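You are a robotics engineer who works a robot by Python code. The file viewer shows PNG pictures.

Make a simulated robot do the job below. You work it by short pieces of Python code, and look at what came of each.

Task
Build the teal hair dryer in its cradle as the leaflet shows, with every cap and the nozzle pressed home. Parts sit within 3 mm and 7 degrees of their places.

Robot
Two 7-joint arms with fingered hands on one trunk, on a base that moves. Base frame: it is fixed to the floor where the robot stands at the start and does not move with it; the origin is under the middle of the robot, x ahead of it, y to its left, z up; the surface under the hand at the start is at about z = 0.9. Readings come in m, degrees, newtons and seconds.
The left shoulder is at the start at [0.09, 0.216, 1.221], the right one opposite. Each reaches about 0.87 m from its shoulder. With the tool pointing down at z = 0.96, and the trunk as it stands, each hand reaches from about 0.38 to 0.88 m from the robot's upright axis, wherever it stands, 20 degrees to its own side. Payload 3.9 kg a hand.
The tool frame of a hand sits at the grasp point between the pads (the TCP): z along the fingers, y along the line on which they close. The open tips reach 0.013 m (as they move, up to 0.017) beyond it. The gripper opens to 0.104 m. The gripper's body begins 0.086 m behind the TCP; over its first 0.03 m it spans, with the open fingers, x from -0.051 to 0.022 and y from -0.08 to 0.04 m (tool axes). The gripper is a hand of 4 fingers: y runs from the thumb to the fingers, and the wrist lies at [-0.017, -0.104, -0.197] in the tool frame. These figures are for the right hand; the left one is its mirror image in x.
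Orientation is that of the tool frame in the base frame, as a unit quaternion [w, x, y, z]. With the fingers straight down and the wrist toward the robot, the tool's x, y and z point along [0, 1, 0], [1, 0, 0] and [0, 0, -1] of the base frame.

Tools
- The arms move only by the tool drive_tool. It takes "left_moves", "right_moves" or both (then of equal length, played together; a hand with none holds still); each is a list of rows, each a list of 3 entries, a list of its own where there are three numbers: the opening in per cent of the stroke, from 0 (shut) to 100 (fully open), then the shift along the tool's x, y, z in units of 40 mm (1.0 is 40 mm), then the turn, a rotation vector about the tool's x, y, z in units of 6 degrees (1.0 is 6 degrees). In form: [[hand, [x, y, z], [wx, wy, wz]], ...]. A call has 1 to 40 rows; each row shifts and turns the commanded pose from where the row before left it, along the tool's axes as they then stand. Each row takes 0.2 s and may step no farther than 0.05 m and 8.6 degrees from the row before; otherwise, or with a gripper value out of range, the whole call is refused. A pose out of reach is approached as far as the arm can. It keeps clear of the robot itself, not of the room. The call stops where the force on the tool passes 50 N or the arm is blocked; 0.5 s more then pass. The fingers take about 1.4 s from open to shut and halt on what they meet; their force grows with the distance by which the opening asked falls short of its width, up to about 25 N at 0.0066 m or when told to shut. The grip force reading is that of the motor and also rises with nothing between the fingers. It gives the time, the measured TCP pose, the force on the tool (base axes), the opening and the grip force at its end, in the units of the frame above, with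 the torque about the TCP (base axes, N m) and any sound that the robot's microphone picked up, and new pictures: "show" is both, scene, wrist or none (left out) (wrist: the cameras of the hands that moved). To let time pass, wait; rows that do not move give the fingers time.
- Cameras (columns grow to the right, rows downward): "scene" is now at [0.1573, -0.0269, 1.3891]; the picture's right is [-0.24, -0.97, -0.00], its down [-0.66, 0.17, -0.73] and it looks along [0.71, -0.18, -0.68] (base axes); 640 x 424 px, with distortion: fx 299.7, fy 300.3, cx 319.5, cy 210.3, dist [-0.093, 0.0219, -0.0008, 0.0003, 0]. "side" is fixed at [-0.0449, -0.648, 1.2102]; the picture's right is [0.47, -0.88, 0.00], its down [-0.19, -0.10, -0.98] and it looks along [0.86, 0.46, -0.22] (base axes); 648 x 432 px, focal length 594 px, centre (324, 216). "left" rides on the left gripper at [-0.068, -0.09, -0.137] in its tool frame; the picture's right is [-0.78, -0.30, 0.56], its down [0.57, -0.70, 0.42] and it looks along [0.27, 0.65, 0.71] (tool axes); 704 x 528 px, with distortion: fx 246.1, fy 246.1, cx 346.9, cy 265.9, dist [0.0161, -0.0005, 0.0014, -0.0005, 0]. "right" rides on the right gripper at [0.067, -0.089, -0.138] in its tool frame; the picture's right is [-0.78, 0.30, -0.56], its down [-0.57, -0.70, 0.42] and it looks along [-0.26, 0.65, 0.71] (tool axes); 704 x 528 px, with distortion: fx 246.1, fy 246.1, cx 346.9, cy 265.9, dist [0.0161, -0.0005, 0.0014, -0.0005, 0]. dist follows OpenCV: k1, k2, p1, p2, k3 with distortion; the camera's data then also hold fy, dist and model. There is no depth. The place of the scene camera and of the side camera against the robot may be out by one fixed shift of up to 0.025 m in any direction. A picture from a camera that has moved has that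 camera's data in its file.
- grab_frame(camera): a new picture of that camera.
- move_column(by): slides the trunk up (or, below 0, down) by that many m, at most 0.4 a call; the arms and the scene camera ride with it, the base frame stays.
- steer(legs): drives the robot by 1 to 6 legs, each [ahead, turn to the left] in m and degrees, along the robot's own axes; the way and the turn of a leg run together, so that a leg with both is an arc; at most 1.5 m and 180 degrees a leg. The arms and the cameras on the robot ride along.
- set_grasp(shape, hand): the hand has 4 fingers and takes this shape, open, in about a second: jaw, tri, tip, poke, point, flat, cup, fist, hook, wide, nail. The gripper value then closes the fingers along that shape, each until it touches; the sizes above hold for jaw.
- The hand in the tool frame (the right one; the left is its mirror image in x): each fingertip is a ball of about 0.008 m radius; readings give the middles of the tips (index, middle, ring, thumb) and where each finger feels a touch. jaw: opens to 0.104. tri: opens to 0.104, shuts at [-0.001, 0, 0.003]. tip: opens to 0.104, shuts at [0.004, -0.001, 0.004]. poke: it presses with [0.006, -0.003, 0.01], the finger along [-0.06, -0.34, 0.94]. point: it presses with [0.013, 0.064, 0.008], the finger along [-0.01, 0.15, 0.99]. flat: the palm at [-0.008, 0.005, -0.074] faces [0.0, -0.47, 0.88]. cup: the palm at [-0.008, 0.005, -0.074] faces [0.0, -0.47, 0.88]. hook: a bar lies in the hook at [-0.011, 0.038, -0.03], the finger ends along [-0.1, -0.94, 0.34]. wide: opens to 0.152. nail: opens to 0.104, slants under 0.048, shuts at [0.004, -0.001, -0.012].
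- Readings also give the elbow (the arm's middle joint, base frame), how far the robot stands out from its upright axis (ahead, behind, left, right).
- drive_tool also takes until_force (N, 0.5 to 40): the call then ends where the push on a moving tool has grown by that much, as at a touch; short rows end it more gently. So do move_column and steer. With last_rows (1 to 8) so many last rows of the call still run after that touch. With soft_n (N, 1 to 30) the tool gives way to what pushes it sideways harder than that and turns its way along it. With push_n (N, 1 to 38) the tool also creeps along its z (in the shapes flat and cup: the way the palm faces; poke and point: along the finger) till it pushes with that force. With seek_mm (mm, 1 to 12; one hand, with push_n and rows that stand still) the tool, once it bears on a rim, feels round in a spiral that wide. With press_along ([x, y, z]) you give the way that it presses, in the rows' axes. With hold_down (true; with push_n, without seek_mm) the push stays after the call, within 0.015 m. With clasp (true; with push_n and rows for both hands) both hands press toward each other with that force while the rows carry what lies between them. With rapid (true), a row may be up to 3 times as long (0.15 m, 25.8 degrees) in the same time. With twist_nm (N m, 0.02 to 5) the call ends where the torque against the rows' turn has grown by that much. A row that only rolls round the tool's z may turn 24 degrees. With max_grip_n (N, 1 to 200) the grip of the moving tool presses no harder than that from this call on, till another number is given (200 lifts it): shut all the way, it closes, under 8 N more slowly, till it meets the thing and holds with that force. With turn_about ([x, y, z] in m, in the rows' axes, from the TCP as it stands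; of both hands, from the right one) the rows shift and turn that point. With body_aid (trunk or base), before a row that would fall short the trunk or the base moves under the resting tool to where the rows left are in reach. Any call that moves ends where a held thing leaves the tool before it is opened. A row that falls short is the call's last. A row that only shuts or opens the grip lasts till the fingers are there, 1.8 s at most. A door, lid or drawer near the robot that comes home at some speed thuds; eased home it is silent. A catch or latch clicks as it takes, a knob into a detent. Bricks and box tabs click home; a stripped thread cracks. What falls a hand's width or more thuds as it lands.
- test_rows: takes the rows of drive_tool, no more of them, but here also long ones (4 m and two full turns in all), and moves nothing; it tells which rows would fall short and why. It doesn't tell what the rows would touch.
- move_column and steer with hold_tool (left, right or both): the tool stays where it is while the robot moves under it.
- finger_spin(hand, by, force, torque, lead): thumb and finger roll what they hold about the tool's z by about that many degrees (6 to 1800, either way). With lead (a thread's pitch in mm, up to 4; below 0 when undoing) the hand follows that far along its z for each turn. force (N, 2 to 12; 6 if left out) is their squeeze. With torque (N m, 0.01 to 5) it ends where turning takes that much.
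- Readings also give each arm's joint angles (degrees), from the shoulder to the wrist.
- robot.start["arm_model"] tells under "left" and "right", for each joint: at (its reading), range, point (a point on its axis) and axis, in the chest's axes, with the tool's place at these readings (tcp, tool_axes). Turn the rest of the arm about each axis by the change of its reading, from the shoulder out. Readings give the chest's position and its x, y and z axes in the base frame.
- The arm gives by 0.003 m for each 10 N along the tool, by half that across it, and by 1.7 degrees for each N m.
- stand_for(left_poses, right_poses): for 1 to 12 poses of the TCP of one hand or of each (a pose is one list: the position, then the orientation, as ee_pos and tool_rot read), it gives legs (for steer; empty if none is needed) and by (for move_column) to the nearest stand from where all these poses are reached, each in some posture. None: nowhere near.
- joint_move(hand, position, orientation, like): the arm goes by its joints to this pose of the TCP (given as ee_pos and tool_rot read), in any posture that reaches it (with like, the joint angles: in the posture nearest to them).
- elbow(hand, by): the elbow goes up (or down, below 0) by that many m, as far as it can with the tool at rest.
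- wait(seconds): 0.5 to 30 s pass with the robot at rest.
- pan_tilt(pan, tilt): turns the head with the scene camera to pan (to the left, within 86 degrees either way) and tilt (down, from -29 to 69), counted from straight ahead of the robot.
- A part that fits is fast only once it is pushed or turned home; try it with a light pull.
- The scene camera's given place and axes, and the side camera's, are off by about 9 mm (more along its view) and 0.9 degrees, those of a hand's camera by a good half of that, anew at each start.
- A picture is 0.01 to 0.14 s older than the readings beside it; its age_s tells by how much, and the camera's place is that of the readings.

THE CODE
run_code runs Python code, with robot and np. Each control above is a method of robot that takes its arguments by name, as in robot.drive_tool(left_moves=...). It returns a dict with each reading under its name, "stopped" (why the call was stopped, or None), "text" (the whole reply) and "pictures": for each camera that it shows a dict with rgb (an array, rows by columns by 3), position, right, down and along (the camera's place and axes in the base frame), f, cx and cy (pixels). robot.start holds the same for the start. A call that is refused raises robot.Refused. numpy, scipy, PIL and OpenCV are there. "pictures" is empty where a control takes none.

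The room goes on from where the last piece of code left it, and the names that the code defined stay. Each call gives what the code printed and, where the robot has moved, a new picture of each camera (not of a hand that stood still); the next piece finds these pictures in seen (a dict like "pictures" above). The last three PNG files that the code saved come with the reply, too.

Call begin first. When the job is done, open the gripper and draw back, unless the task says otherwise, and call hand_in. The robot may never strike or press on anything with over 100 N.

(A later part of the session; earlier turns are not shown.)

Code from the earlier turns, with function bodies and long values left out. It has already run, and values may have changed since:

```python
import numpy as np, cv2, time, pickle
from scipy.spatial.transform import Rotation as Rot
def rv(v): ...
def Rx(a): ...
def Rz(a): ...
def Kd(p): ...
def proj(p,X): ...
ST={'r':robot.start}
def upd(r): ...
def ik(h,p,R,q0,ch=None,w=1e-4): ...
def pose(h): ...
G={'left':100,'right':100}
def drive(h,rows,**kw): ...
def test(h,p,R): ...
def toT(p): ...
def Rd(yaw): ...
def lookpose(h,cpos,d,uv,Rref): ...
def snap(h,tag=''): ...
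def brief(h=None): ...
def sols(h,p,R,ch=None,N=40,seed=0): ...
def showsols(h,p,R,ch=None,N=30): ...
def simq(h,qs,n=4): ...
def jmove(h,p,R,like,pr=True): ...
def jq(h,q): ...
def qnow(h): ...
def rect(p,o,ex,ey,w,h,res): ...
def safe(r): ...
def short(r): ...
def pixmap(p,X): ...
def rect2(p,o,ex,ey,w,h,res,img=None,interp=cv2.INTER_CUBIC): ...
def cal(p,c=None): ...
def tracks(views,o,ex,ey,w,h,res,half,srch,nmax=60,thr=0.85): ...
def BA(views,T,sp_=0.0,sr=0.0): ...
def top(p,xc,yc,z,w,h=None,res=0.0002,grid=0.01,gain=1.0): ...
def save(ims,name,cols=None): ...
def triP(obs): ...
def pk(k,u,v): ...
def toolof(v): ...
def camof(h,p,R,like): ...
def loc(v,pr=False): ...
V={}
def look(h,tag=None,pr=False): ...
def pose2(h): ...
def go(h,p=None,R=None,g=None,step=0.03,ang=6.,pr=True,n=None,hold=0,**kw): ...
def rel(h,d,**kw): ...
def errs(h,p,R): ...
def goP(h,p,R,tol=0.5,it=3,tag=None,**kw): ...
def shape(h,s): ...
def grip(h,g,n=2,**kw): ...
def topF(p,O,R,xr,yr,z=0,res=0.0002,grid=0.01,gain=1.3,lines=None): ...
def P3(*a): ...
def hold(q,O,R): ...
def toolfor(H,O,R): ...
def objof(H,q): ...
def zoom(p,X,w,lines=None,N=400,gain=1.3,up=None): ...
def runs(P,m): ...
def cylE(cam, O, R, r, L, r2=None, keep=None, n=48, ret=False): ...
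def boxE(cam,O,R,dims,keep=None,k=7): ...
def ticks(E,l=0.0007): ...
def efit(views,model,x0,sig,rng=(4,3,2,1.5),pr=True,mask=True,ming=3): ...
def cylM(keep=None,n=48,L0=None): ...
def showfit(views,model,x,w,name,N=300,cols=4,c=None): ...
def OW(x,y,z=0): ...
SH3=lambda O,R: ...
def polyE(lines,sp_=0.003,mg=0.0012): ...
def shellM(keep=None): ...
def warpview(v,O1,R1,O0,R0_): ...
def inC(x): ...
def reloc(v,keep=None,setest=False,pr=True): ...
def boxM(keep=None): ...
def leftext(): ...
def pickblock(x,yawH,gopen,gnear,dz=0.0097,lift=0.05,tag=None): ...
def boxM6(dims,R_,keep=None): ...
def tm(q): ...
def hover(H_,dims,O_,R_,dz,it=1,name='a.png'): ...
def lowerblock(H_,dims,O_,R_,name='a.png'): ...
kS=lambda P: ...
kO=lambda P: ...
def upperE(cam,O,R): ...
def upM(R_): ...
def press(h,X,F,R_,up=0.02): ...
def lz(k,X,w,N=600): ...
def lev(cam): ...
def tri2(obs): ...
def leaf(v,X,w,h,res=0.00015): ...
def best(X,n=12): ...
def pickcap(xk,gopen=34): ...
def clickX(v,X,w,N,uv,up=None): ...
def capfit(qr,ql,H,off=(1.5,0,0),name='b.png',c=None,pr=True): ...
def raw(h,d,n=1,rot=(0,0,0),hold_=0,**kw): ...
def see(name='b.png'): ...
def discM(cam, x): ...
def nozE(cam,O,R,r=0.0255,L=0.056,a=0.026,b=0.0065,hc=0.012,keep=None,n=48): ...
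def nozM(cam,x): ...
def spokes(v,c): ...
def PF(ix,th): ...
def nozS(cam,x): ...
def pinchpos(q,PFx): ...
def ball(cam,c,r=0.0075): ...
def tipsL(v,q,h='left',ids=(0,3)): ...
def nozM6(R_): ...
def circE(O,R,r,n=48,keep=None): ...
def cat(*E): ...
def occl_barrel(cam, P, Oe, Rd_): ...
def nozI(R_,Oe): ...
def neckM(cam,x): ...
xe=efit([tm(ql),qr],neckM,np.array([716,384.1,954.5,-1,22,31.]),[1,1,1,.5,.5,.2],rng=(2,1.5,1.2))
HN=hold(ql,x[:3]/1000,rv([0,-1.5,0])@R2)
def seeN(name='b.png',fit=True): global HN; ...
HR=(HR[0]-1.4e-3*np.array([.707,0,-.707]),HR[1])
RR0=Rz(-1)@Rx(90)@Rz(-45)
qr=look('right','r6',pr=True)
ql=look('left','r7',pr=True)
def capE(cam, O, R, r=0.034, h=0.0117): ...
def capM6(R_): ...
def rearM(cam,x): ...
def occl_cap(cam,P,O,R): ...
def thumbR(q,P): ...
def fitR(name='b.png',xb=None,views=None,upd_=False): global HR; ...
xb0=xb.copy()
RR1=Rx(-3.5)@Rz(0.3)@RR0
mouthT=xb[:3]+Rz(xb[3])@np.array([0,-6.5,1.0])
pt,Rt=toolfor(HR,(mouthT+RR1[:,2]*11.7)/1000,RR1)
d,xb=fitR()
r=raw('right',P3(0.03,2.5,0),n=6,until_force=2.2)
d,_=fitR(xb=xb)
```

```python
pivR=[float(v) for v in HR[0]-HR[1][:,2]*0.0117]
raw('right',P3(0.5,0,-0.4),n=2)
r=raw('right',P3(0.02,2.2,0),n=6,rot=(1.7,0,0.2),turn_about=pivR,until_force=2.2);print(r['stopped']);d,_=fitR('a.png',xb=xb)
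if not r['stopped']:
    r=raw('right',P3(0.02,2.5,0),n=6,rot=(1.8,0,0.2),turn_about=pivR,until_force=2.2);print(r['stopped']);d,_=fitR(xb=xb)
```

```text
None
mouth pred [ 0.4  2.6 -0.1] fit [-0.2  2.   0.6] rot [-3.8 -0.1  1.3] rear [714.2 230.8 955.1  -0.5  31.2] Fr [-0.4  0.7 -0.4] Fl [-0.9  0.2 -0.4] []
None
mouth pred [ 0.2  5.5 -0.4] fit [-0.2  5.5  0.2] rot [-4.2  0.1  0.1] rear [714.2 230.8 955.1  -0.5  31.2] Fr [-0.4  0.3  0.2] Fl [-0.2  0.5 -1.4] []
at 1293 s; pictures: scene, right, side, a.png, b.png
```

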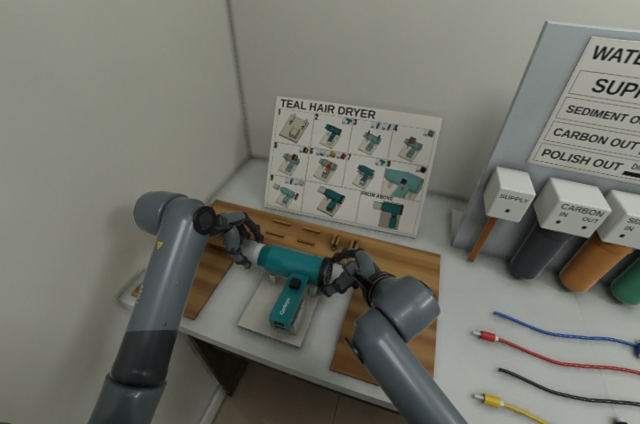

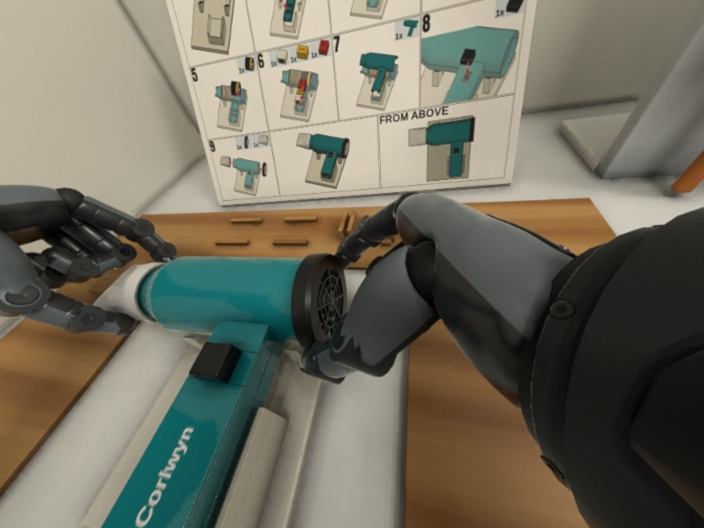

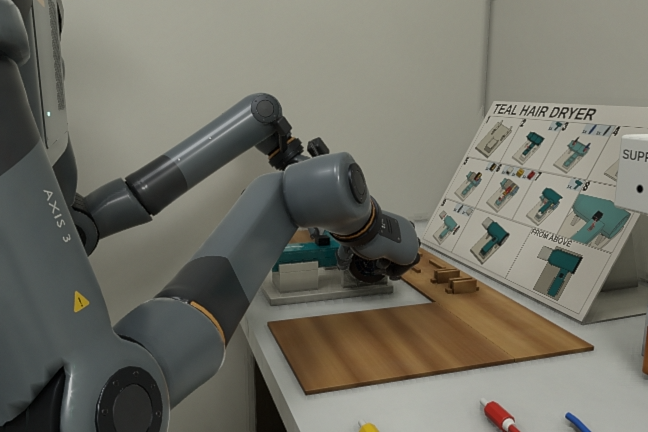

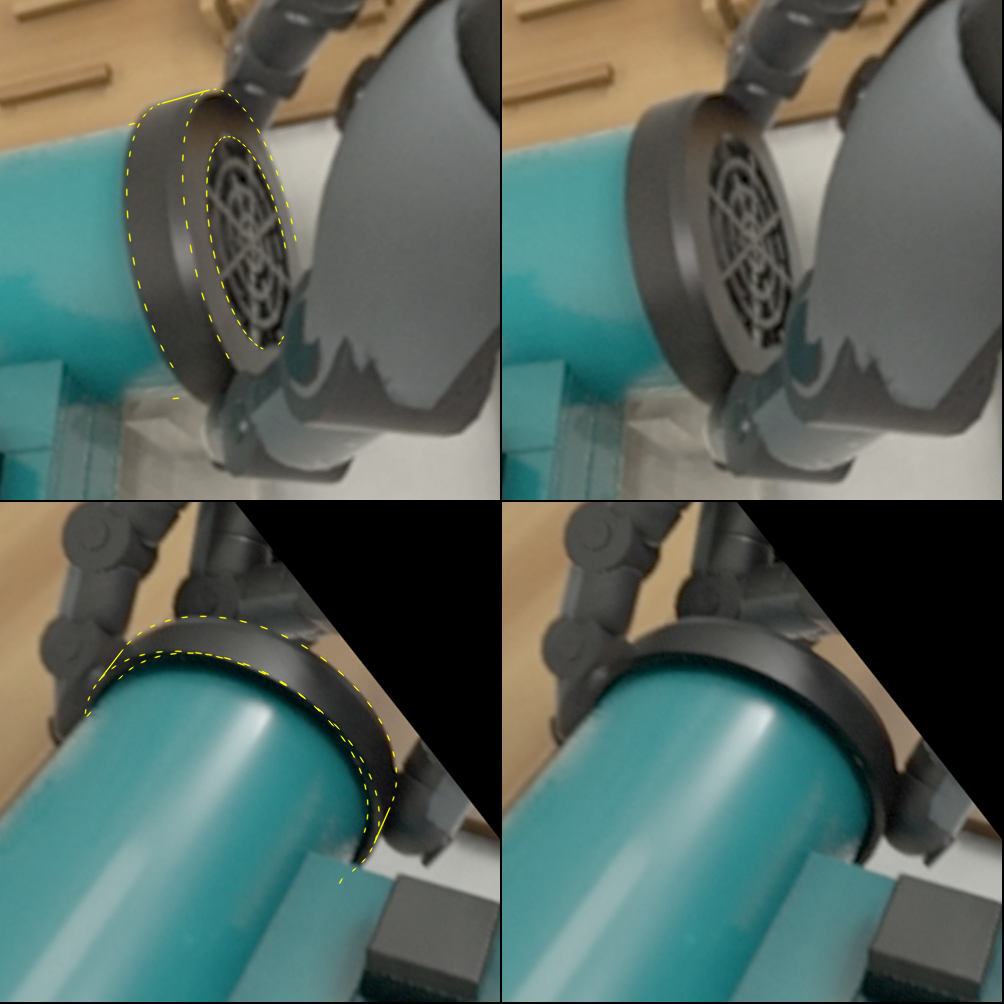

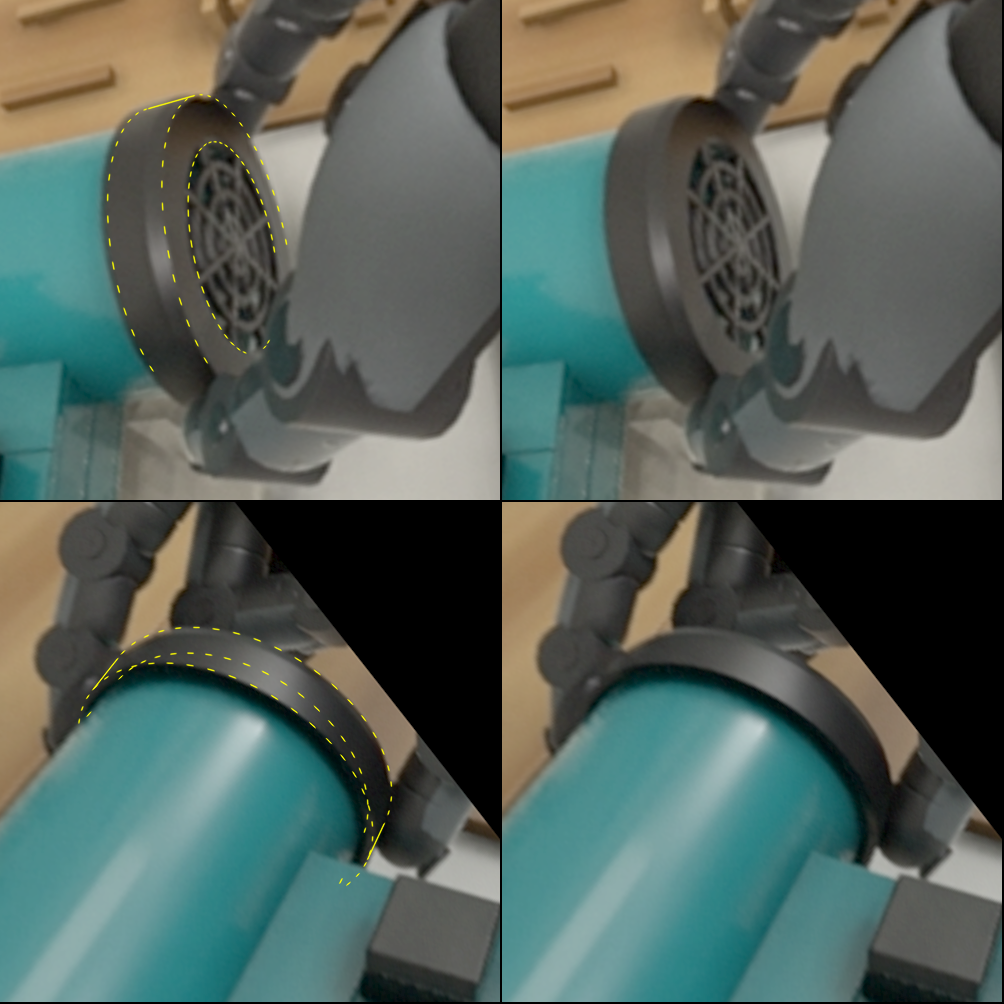

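```python
qr=look('right','r8');ql=look('left','r9')
O2,R2=objof(HR,qr);On=xb[:3]/1000+Rz(xb[3])[:,1]*0.1535
def cm2(R2,qr):
    def cm(cam,x):
        O=x[:3]/1000;R=rv(x[3:6])@R2;E=capE(cam,O,R,h=x[6]/1000);E=cat(E,circE(O,R,x[7]/1000))
        if np.allclose(cam,qr['position']): M=E[2]&~thumbR(qr,E[0])
        else: M=E[2]&~occl_barrel(cam,E[0],On,Rz(xb[3]));M[-48:]=False
        return E[0],E[1],M
    return cm
cm=cm2(R2,qr)
for p0 in (-3,-6,-9):
    x=efit([qr,ql],cm,np.r_[O2*1000,p0,0,0,12.3,23.4],[1,1,1,8,.5,3,.5,.3],rng=(2,1.5,1.2),mask=False,ming=2)
    Rk=rv(x[3:6])@R2;print(np.round(np.degrees(Rot.from_matrix(Rk@RR0.T).as_rotvec()),1),np.round(Rz(-xb[3])@(x[:3]-xb[:3]),1))
# same fit on the free-hanging view for reference
q6,q7=V['r6'],V['r7'];O6,R6=objof(HR,q6);x6=efit([q6,q7],cm2(R6,q6),np.r_[O6*1000,0,0,0,12.3,23.4],[1,1,1,8,.5,3,.5,.3],rng=(2,1.5,1.2),mask=False,ming=2);print(np.round(O6*1000,1))
sc=robot.grab_frame(camera='scene')['pictures']['scene'];sd=robot.grab_frame(camera='side')['pictures']['side']
a=cv2.resize(sc['rgb'][235:315,290:370],None,fx=8,fy=8,interpolation=cv2.INTER_CUBIC);b=cv2.resize(sd['rgb'][220:300,330:410],None,fx=8,fy=8,interpolation=cv2.INTER_CUBIC)
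save([zoom(qr,P3(713,230,955),0.09,L,640,gain=1.8) for L in (ticks(cm(qr['position'],x)),None)]+[(255*(i/255.)**.6).astype('u1') for i in (a,b)],'b.png',2)
```

```text
fit [714.   224.65 956.44  -4.05   0.    -0.25  12.57  23.92] n [84, 44] res 0.3
[-4.3  0.1  0.3] [-0.1 -6.1  1.4]
fit [714.7  225.02 955.24  -4.37   0.    -0.12  13.02  24.05] n [85, 22] res 0.2
[-4.7  0.1  0.4] [ 0.6 -5.7  0.2]
fit [715.45 225.37 954.68  -4.04   0.    -0.59  13.21  24.1 ] n [84, 26] res 0.24
[-4.3  0.1 -0. ] [ 1.3 -5.4 -0.4]
fit [714.1  199.81 953.78   0.38   0.    -0.2   13.17  23.45] n [85, 29] res 0.28
[714.4 200.1 953.2]
at 1293 s; pictures: b.png
```

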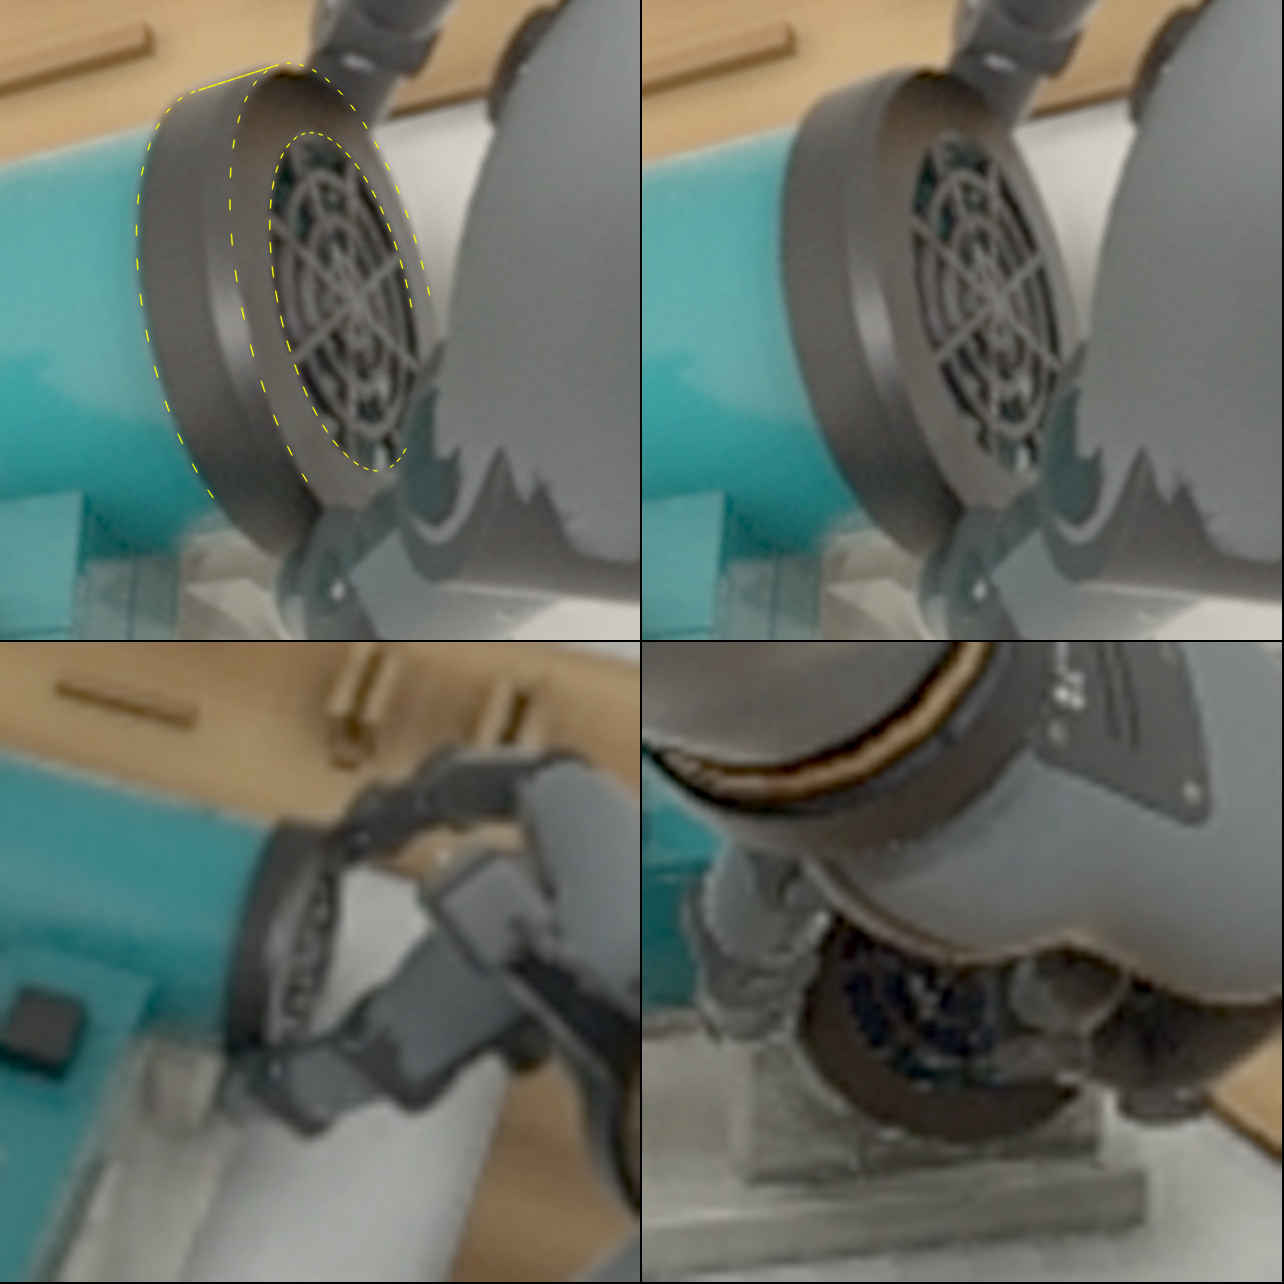

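```python
raw('right',P3(0,0,-0.7),n=2,hold_=2)
r=raw('right',P3(0.03,4,0),n=10,until_force=2.5);print(r['stopped']);d,_=fitR('a.png',xb=xb)
r=raw('left',P3(-0.05,-4.5,0.2),n=10,until_force=2.5);print(r['stopped']);d,_=fitR('b.png',xb=xb)
ql=look('left');O2,R2=objof(HN,ql);print(np.round(Rz(1)@(O2*1000-xe[:3]),1))
save([zoom(ql,P3(716,375,955),0.1,None,600)],'c.png')
```

```text
None
mouth pred [ 0.7  9.1 -0.9] fit [ 1.   9.3 -0.2] rot [-0.3  0.   0.3] rear [714.2 230.8 955.1  -0.5  31.2] Fr [-0.4 -0.4 -0.8] Fl [0.1 0.6 0.2] []
stopped in row 10 (left hand): the force on the tool changed by as much as was asked; the commanded pose now lies on the row's line, as far along as the tool got
mouth pred [ 0.8  9.  -1.1] fit [ 1.1  8.8 -0.5] rot [0.7 0.  0.2] rear [714.2 230.8 955.1  -0.5  31.2] Fr [-0.2 -1.1  0.3] Fl [-0.2  1.5 -0.9] ['heard: snap']
[ -0.3 -12.1  -0.4]
at 1299 s; pictures: scene, right, side, a.png, b.png, c.png
```

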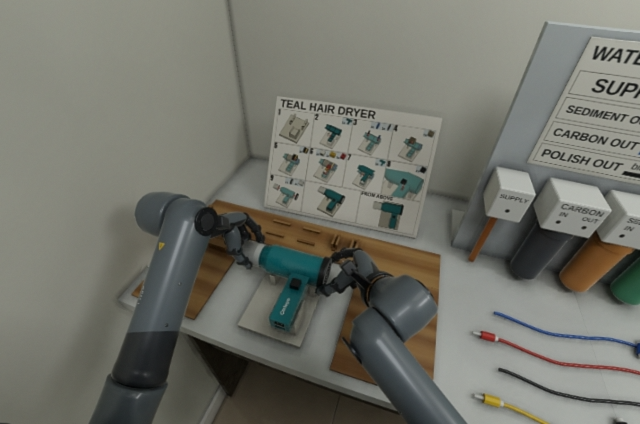

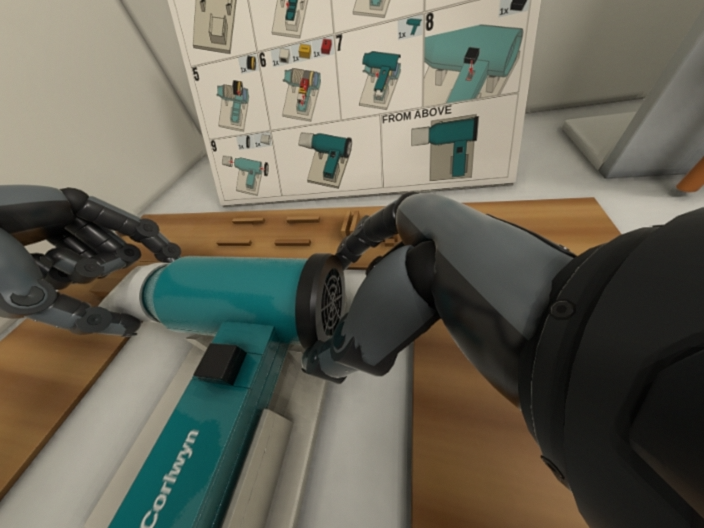

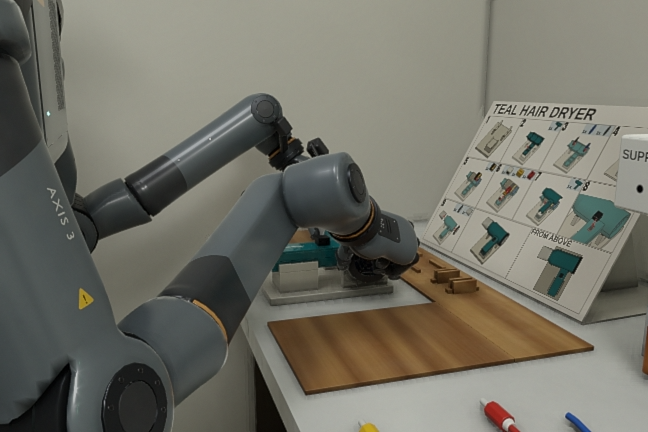

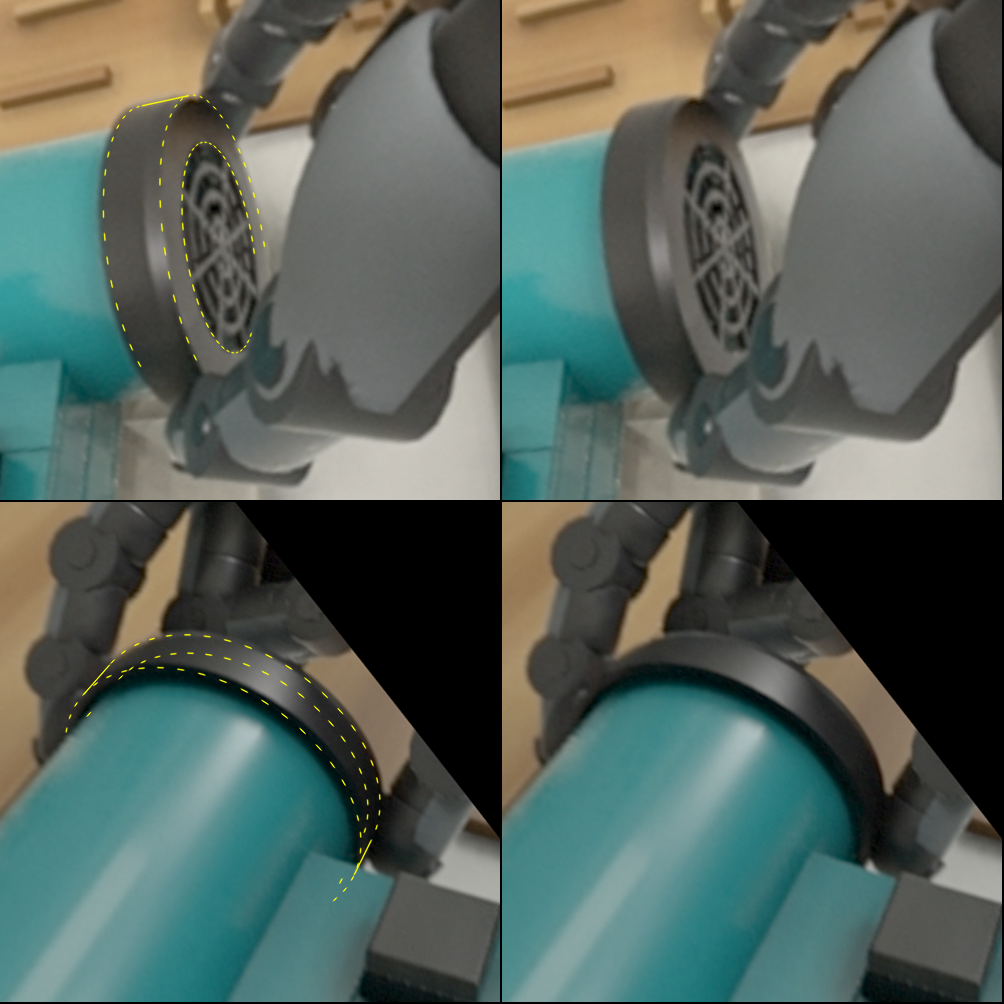

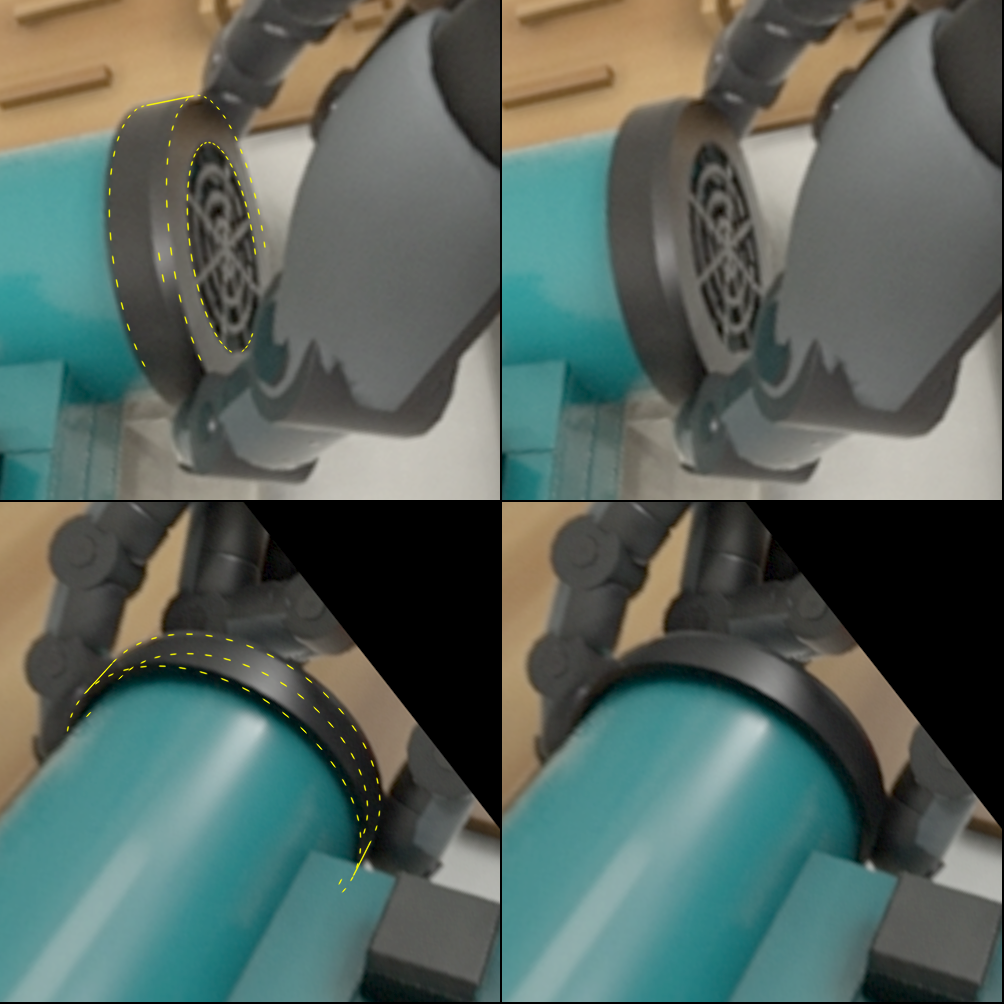

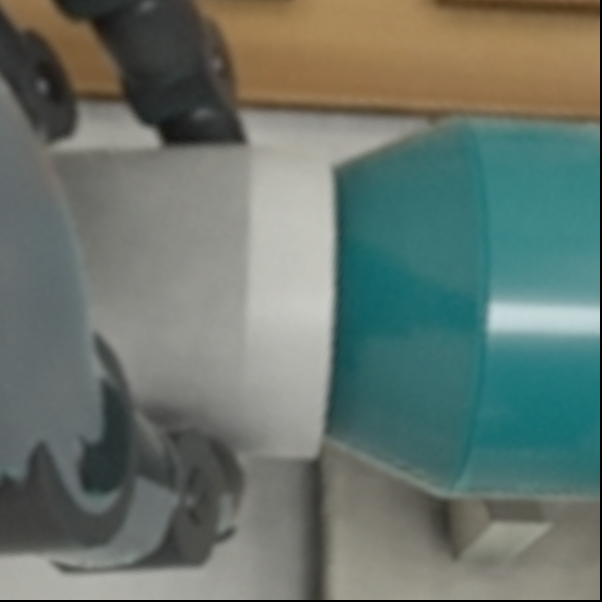

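```python
def both(dl,dr,n=1,hold_=0,**kw):
    out={}
    for h,d in (('left',dl),('right',dr)):
        p,R=pose(h);s=R.T@np.array(d,float)/n/0.04
        out[h+'_moves']=[[G[h],list(map(float,s)),[0,0,0]]]*n+[[G[h],[0,0,0],[0,0,0]]]*hold_
    r=upd(robot.drive_tool(**out,**kw));r=ST['r']
    print('Fl',np.round(Rz(43.5)@np.array(r['left_contact_force']),1),'Fr',np.round(Rz(43.5)@np.array(r['right_contact_force']),1),'g',r['left_finger_force'],r['right_finger_force'],r['stopped'],[l for l in r['text'].split('\n') if 'heard' in l])
    return r
ax=Rz(-0.7)[:,1]
both([0,0,0],[0,0,0],n=3,max_grip_n=16)
for k in range(4):
    r=both(-ax*0.001,ax*0.001,n=3,hold_=3)
    if (Rz(43.5)@np.array(r['left_contact_force']))[1]>9: break
d,_=fitR('b.png',xb=xb);print(r['left_touch'],r['right_touch'])
```

```text
Fl [ 0.9  1.  -1.3] Fr [-0.7 -0.4 -0.1] g 16.1 16.1 None []
Fl [ 1.1  3.  -1.6] Fr [-0.1 -2.8 -0.2] g 16.1 15.8 None []
Fl [ 1.5  4.6 -1.6] Fr [-1.2 -4.1 -0.4] g 16.0 16.2 None []
Fl [ 0.6  5.4 -0.7] Fr [-1.1 -5.1 -0.6] g 15.7 16.1 None []
Fl [ 1.3  7.5 -0.9] Fr [-1.7 -6.6 -1. ] g 16.0 16.1 None []
mouth pred [ 1.8 10.  -1.6] fit [ 2.1  8.9 -1.4] rot [0.6 0.  0.3] rear [714.2 230.8 955.1  -0.5  31.2] Fr [-1.7 -6.6 -1. ] Fl [ 1.3  7.5 -0.9] []
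[[-0.0095, 0.0237, 0.0035], None, None, [0.0004, -0.0265, 0.0023]] [[0.0101, 0.0315, 0.0028], None, None, [-0.0002, -0.0353, 0.0013]]
at 1305 s; pictures: scene, right, side, b.png
```

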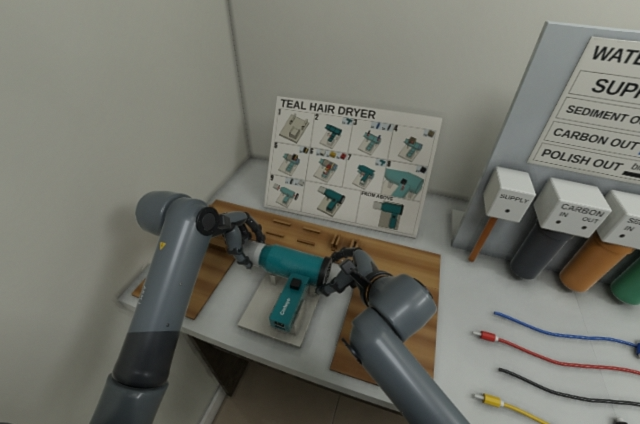

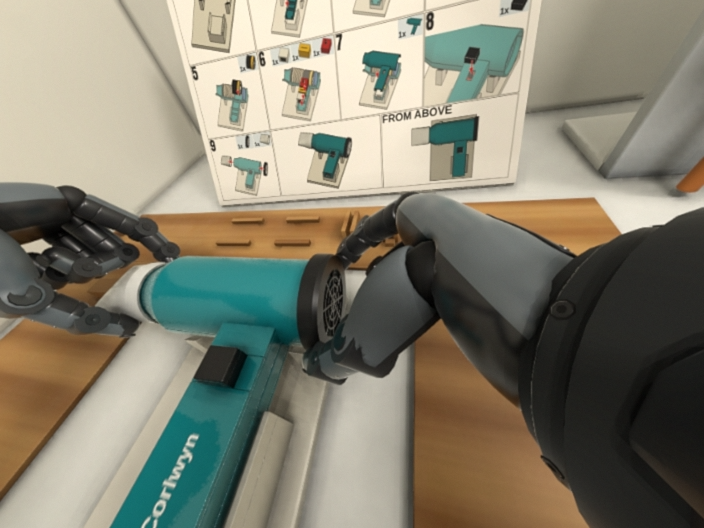

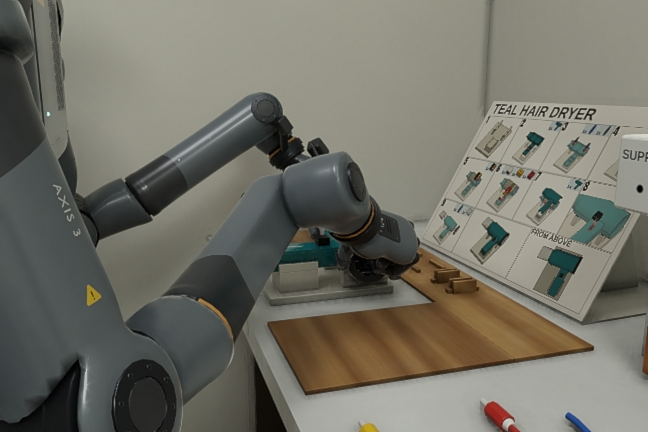

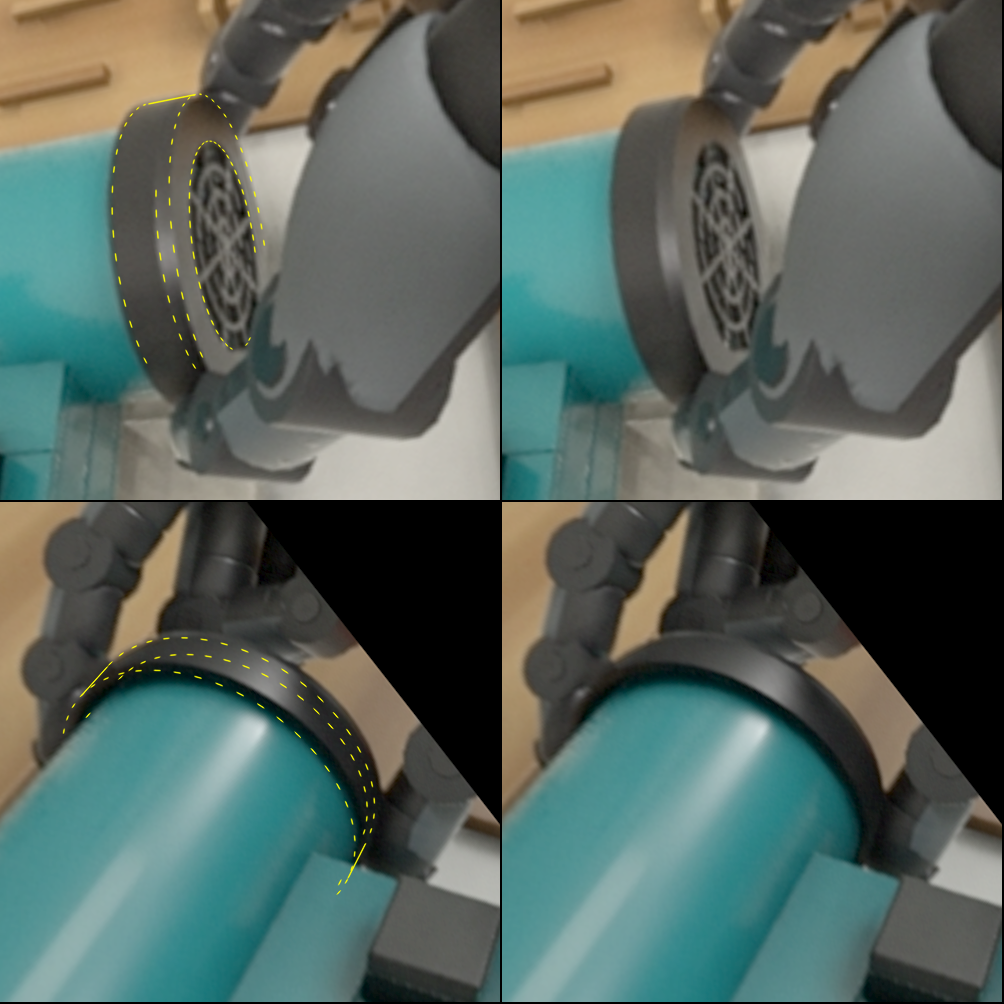

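```python
tot=4.0
for k in range(3):
    r=both(-ax*0.0012,ax*0.0012,n=3,hold_=3);tot+=1.2
    if (Rz(43.5)@np.array(r['left_contact_force']))[1]>11.5: break
print('release')
for k in range(10):
    r=both(ax*0.0012,-ax*0.0012,n=2,hold_=3)
    fl=(Rz(43.5)@np.array(r['left_contact_force']))[1];fr=(Rz(43.5)@np.array(r['right_contact_force']))[1]
    if (fl-fr)/2<-3 or (k>0 and abs((fl-fr)/2-prev)<0.45 and prev<0.8): break
    prev=(fl-fr)/2
d,_=fitR('b.png',xb=xb)
ql=look('left');save([zoom(ql,P3(716,375,955),0.1,None,600)],'c.png')
```

```text
Fl [ 3.   9.9 -0.8] Fr [-2.1 -8.6 -0.4] g 15.6 16.4 None []
Fl [ 2.3 13.9 -0.2] Fr [ -2.5 -11.2  -1.2] g 16.3 16.1 None []
release
Fl [ 1.3 10.2 -0.6] Fr [-1.7 -9.  -0.7] g 15.8 16.2 None []
Fl [ 1.   8.7 -0.6] Fr [-0.  -8.6 -0.9] g 16.6 16.1 None []
Fl [ 0.8  7.9 -1.5] Fr [-1.3 -5.9 -1.1] g 16.4 16.0 None []
Fl [ 1.3  5.3 -1.5] Fr [-1.4 -3.3 -1.1] g 15.7 15.8 None []
Fl [ 0.8  3.7 -1.6] Fr [-1.9 -2.2 -1.9] g 16.4 15.9 None []
Fl [-0.1  0.6 -1.4] Fr [ 0.3  0.6 -0.3] g 16.2 16.2 None []
Fl [-0.4 -0.2 -1.9] Fr [-1.1  0.6 -0.5] g 16.3 16.2 None []
mouth pred [ 2.1  7.6 -0.9] fit [ 3.   7.6 -1.2] rot [0.4 0.1 0.5] rear [714.2 230.8 955.1  -0.5  31.2] Fr [-1.1  0.6 -0.5] Fl [-0.4 -0.2 -1.9] []
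at 1315 s; pictures: scene, side, b.png, c.png
```

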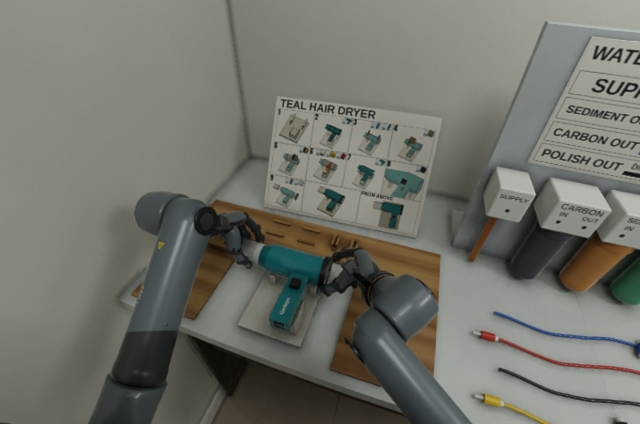

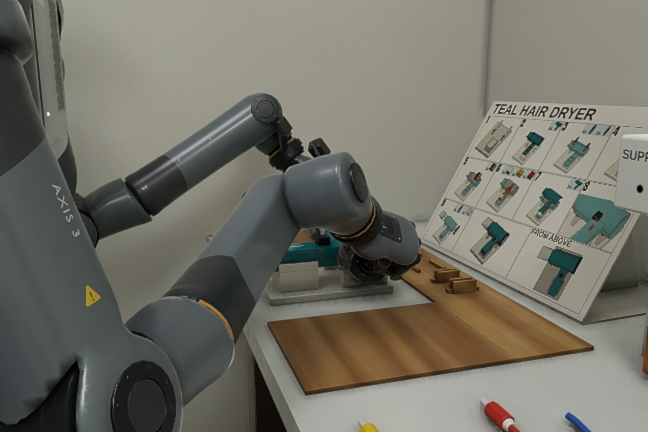

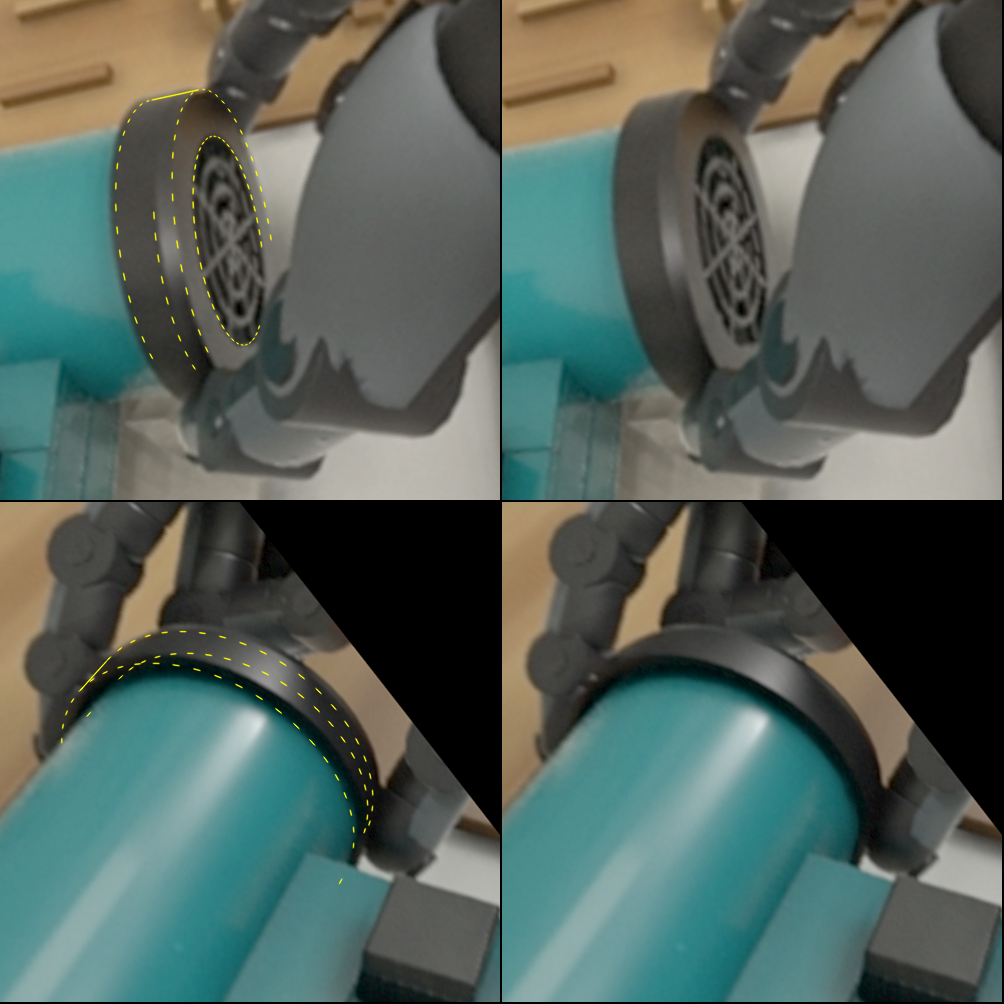

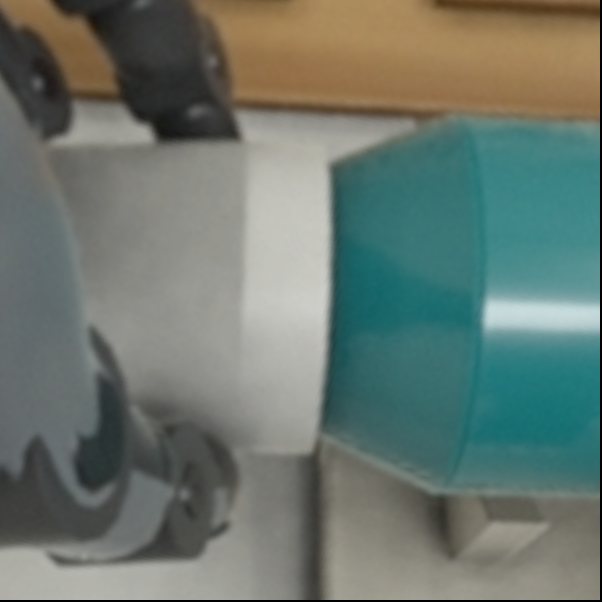

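```python
A_=(look('right'),look('left'))
r=both(ax*0.001,-ax*0.001,n=2,hold_=3);r=both(ax*0.001,-ax*0.001,n=2,hold_=3)
B_=(look('right'),look('left'))
save([zoom(v[0],P3(700,245,955),0.12,None,500,gain=1.6) for v in (A_,B_)]+[zoom(v[1],P3(716,370,955),0.08,None,500) for v in (A_,B_)],'b.png',2)
d,_=fitR('a.png',xb=xb)
```

```text
Fl [ 0.5 -0.2 -0.9] Fr [-1.2  0.2 -1.5] g 16.3 15.7 None []
Fl [ 0.  -2.6 -1.7] Fr [-0.7  0.7 -1.3] g 16.0 15.5 None []
mouth pred [ 2.2  5.8 -0.8] fit [ 3.2  5.8 -0.4] rot [2.2 0.  1.4] rear [714.2 230.8 955.1  -0.5  31.2] Fr [-0.7  0.7 -1.3] Fl [ 0.  -2.6 -1.7] []
at 1317 s; pictures: scene, side, b.png, a.png
```

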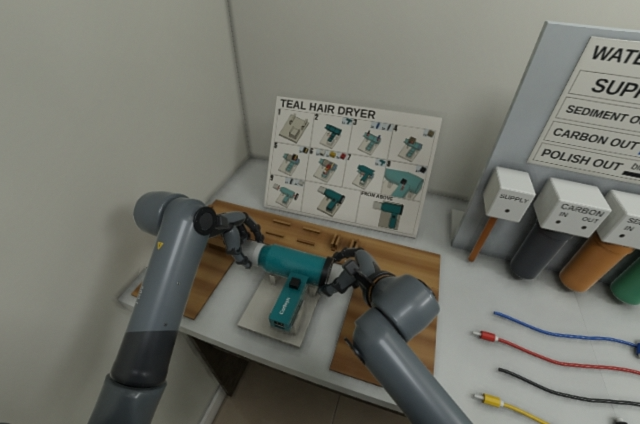

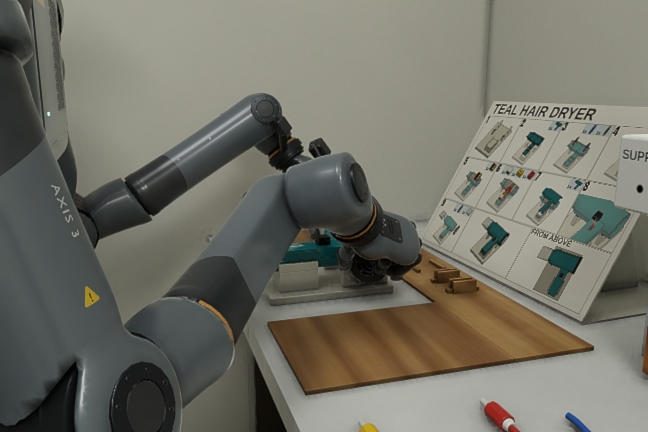

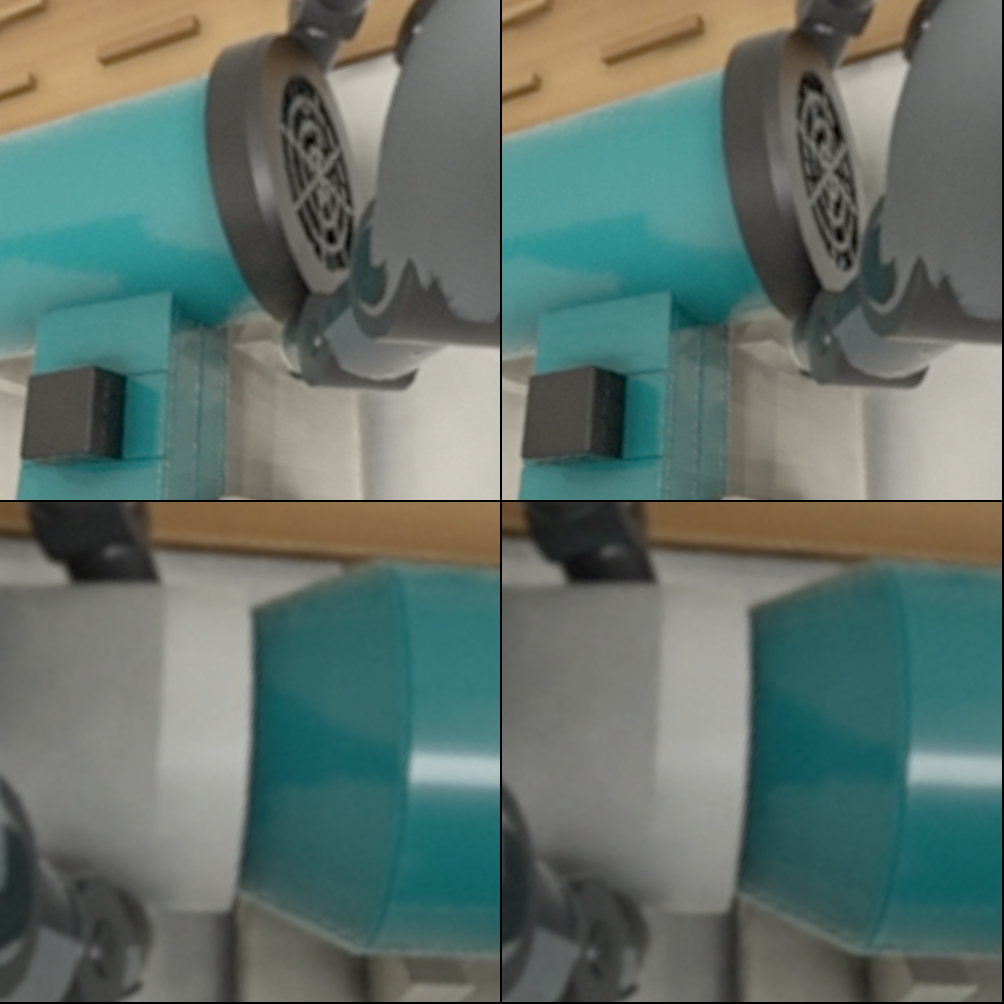

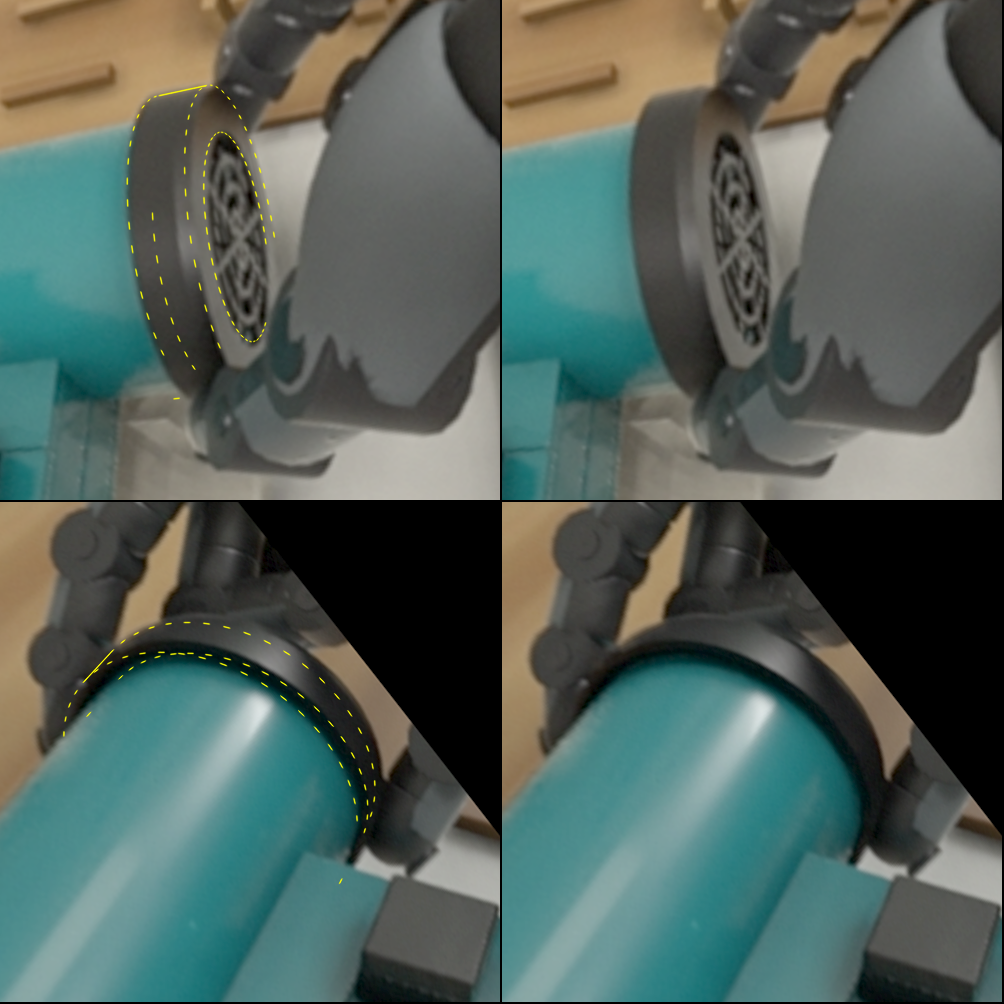

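```python
r=both(-ax*0.002,P3(-2.2,0,0.2),n=4,hold_=3);d,_=fitR(None,xb=xb)
r=both([0,0,0],ax*0.003,n=6,hold_=3);d,_=fitR('a.png',xb=xb)
snap_=False
for k in range(12):
    r=both(-ax*0.001,ax*0.001,n=3,hold_=2)
    if 'heard' in r['text']: snap_=True;break
    if (Rz(43.5)@np.array(r['right_contact_force']))[1]<-18: break
print(k,r['left_touch'],r['right_touch']);d,_=fitR('b.png',xb=xb)
```

```text
Fl [-0.2 -0.3 -0.8] Fr [ 0.9 -0.2 -0.3] g 15.5 16.2 None []
mouth pred [ 0.3  5.  -1.1] fit [-0.1  4.3  0.6] rot [-1.  0.  1.] rear [714.2 230.8 955.1  -0.5  31.2] Fr [ 0.9 -0.2 -0.3] Fl [-0.2 -0.3 -0.8] []
Fl [ 0.  -1.2 -0.5] Fr [-0.4 -0.4 -0.8] g 15.8 15.7 None []
mouth pred [ 0.1  7.9 -1.1] fit [-0.3  7.3  0.4] rot [-2.7  0.1  1.1] rear [714.2 230.8 955.1  -0.5  31.2] Fr [-0.4 -0.4 -0.8] Fl [ 0.  -1.2 -0.5] []
Fl [-0.7  0.4 -0.6] Fr [ 0.4 -1.1 -0.3] g 15.8 15.9 None []
Fl [ 0.8  2.3 -1. ] Fr [-0.6 -2.7 -1.9] g 15.8 15.9 None []
Fl [-0.4  3.8 -0.9] Fr [-0.6 -3.3 -2.2] g 16.3 15.9 None []
Fl [ 0.7  6.3 -0.6] Fr [-0.7 -3.9 -2.4] g 16.1 15.5 None []
Fl [-0.9  7.4 -0.6] Fr [-0.7 -6.3 -0.9] g 16.2 15.7 None []
Fl [-0.1  7.9 -1. ] Fr [ 0.5 -8.8  0.1] g 16.4 15.9 None []
Fl [ 0.2  9.5 -0.6] Fr [-0.1 -9.3 -1.5] g 15.9 16.0 None []
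Fl [ 0.9 11.  -1. ] Fr [ -1.9 -10.1  -0.7] g 15.7 16.3 None ['heard: pop']
7 [[-0.0086, 0.0242, 0.0032], None, None, [0.0001, -0.0252, 0.0025]] [[0.0104, 0.0321, 0.0031], None, None, [-0.0006, -0.035, 0.0012]]
mouth pred [ 0.9 10.4 -1.3] fit [ 1.1 11.1 -0.3] rot [-0.5  0.1  1.7] rear [714.2 230.8 955.1  -0.5  31.2] Fr [ -1.9 -10.1  -0.7] Fl [ 0.9 11.  -1. ] ['heard: pop']
at 1330 s; pictures: scene, right, left, side, a.png, b.png
```

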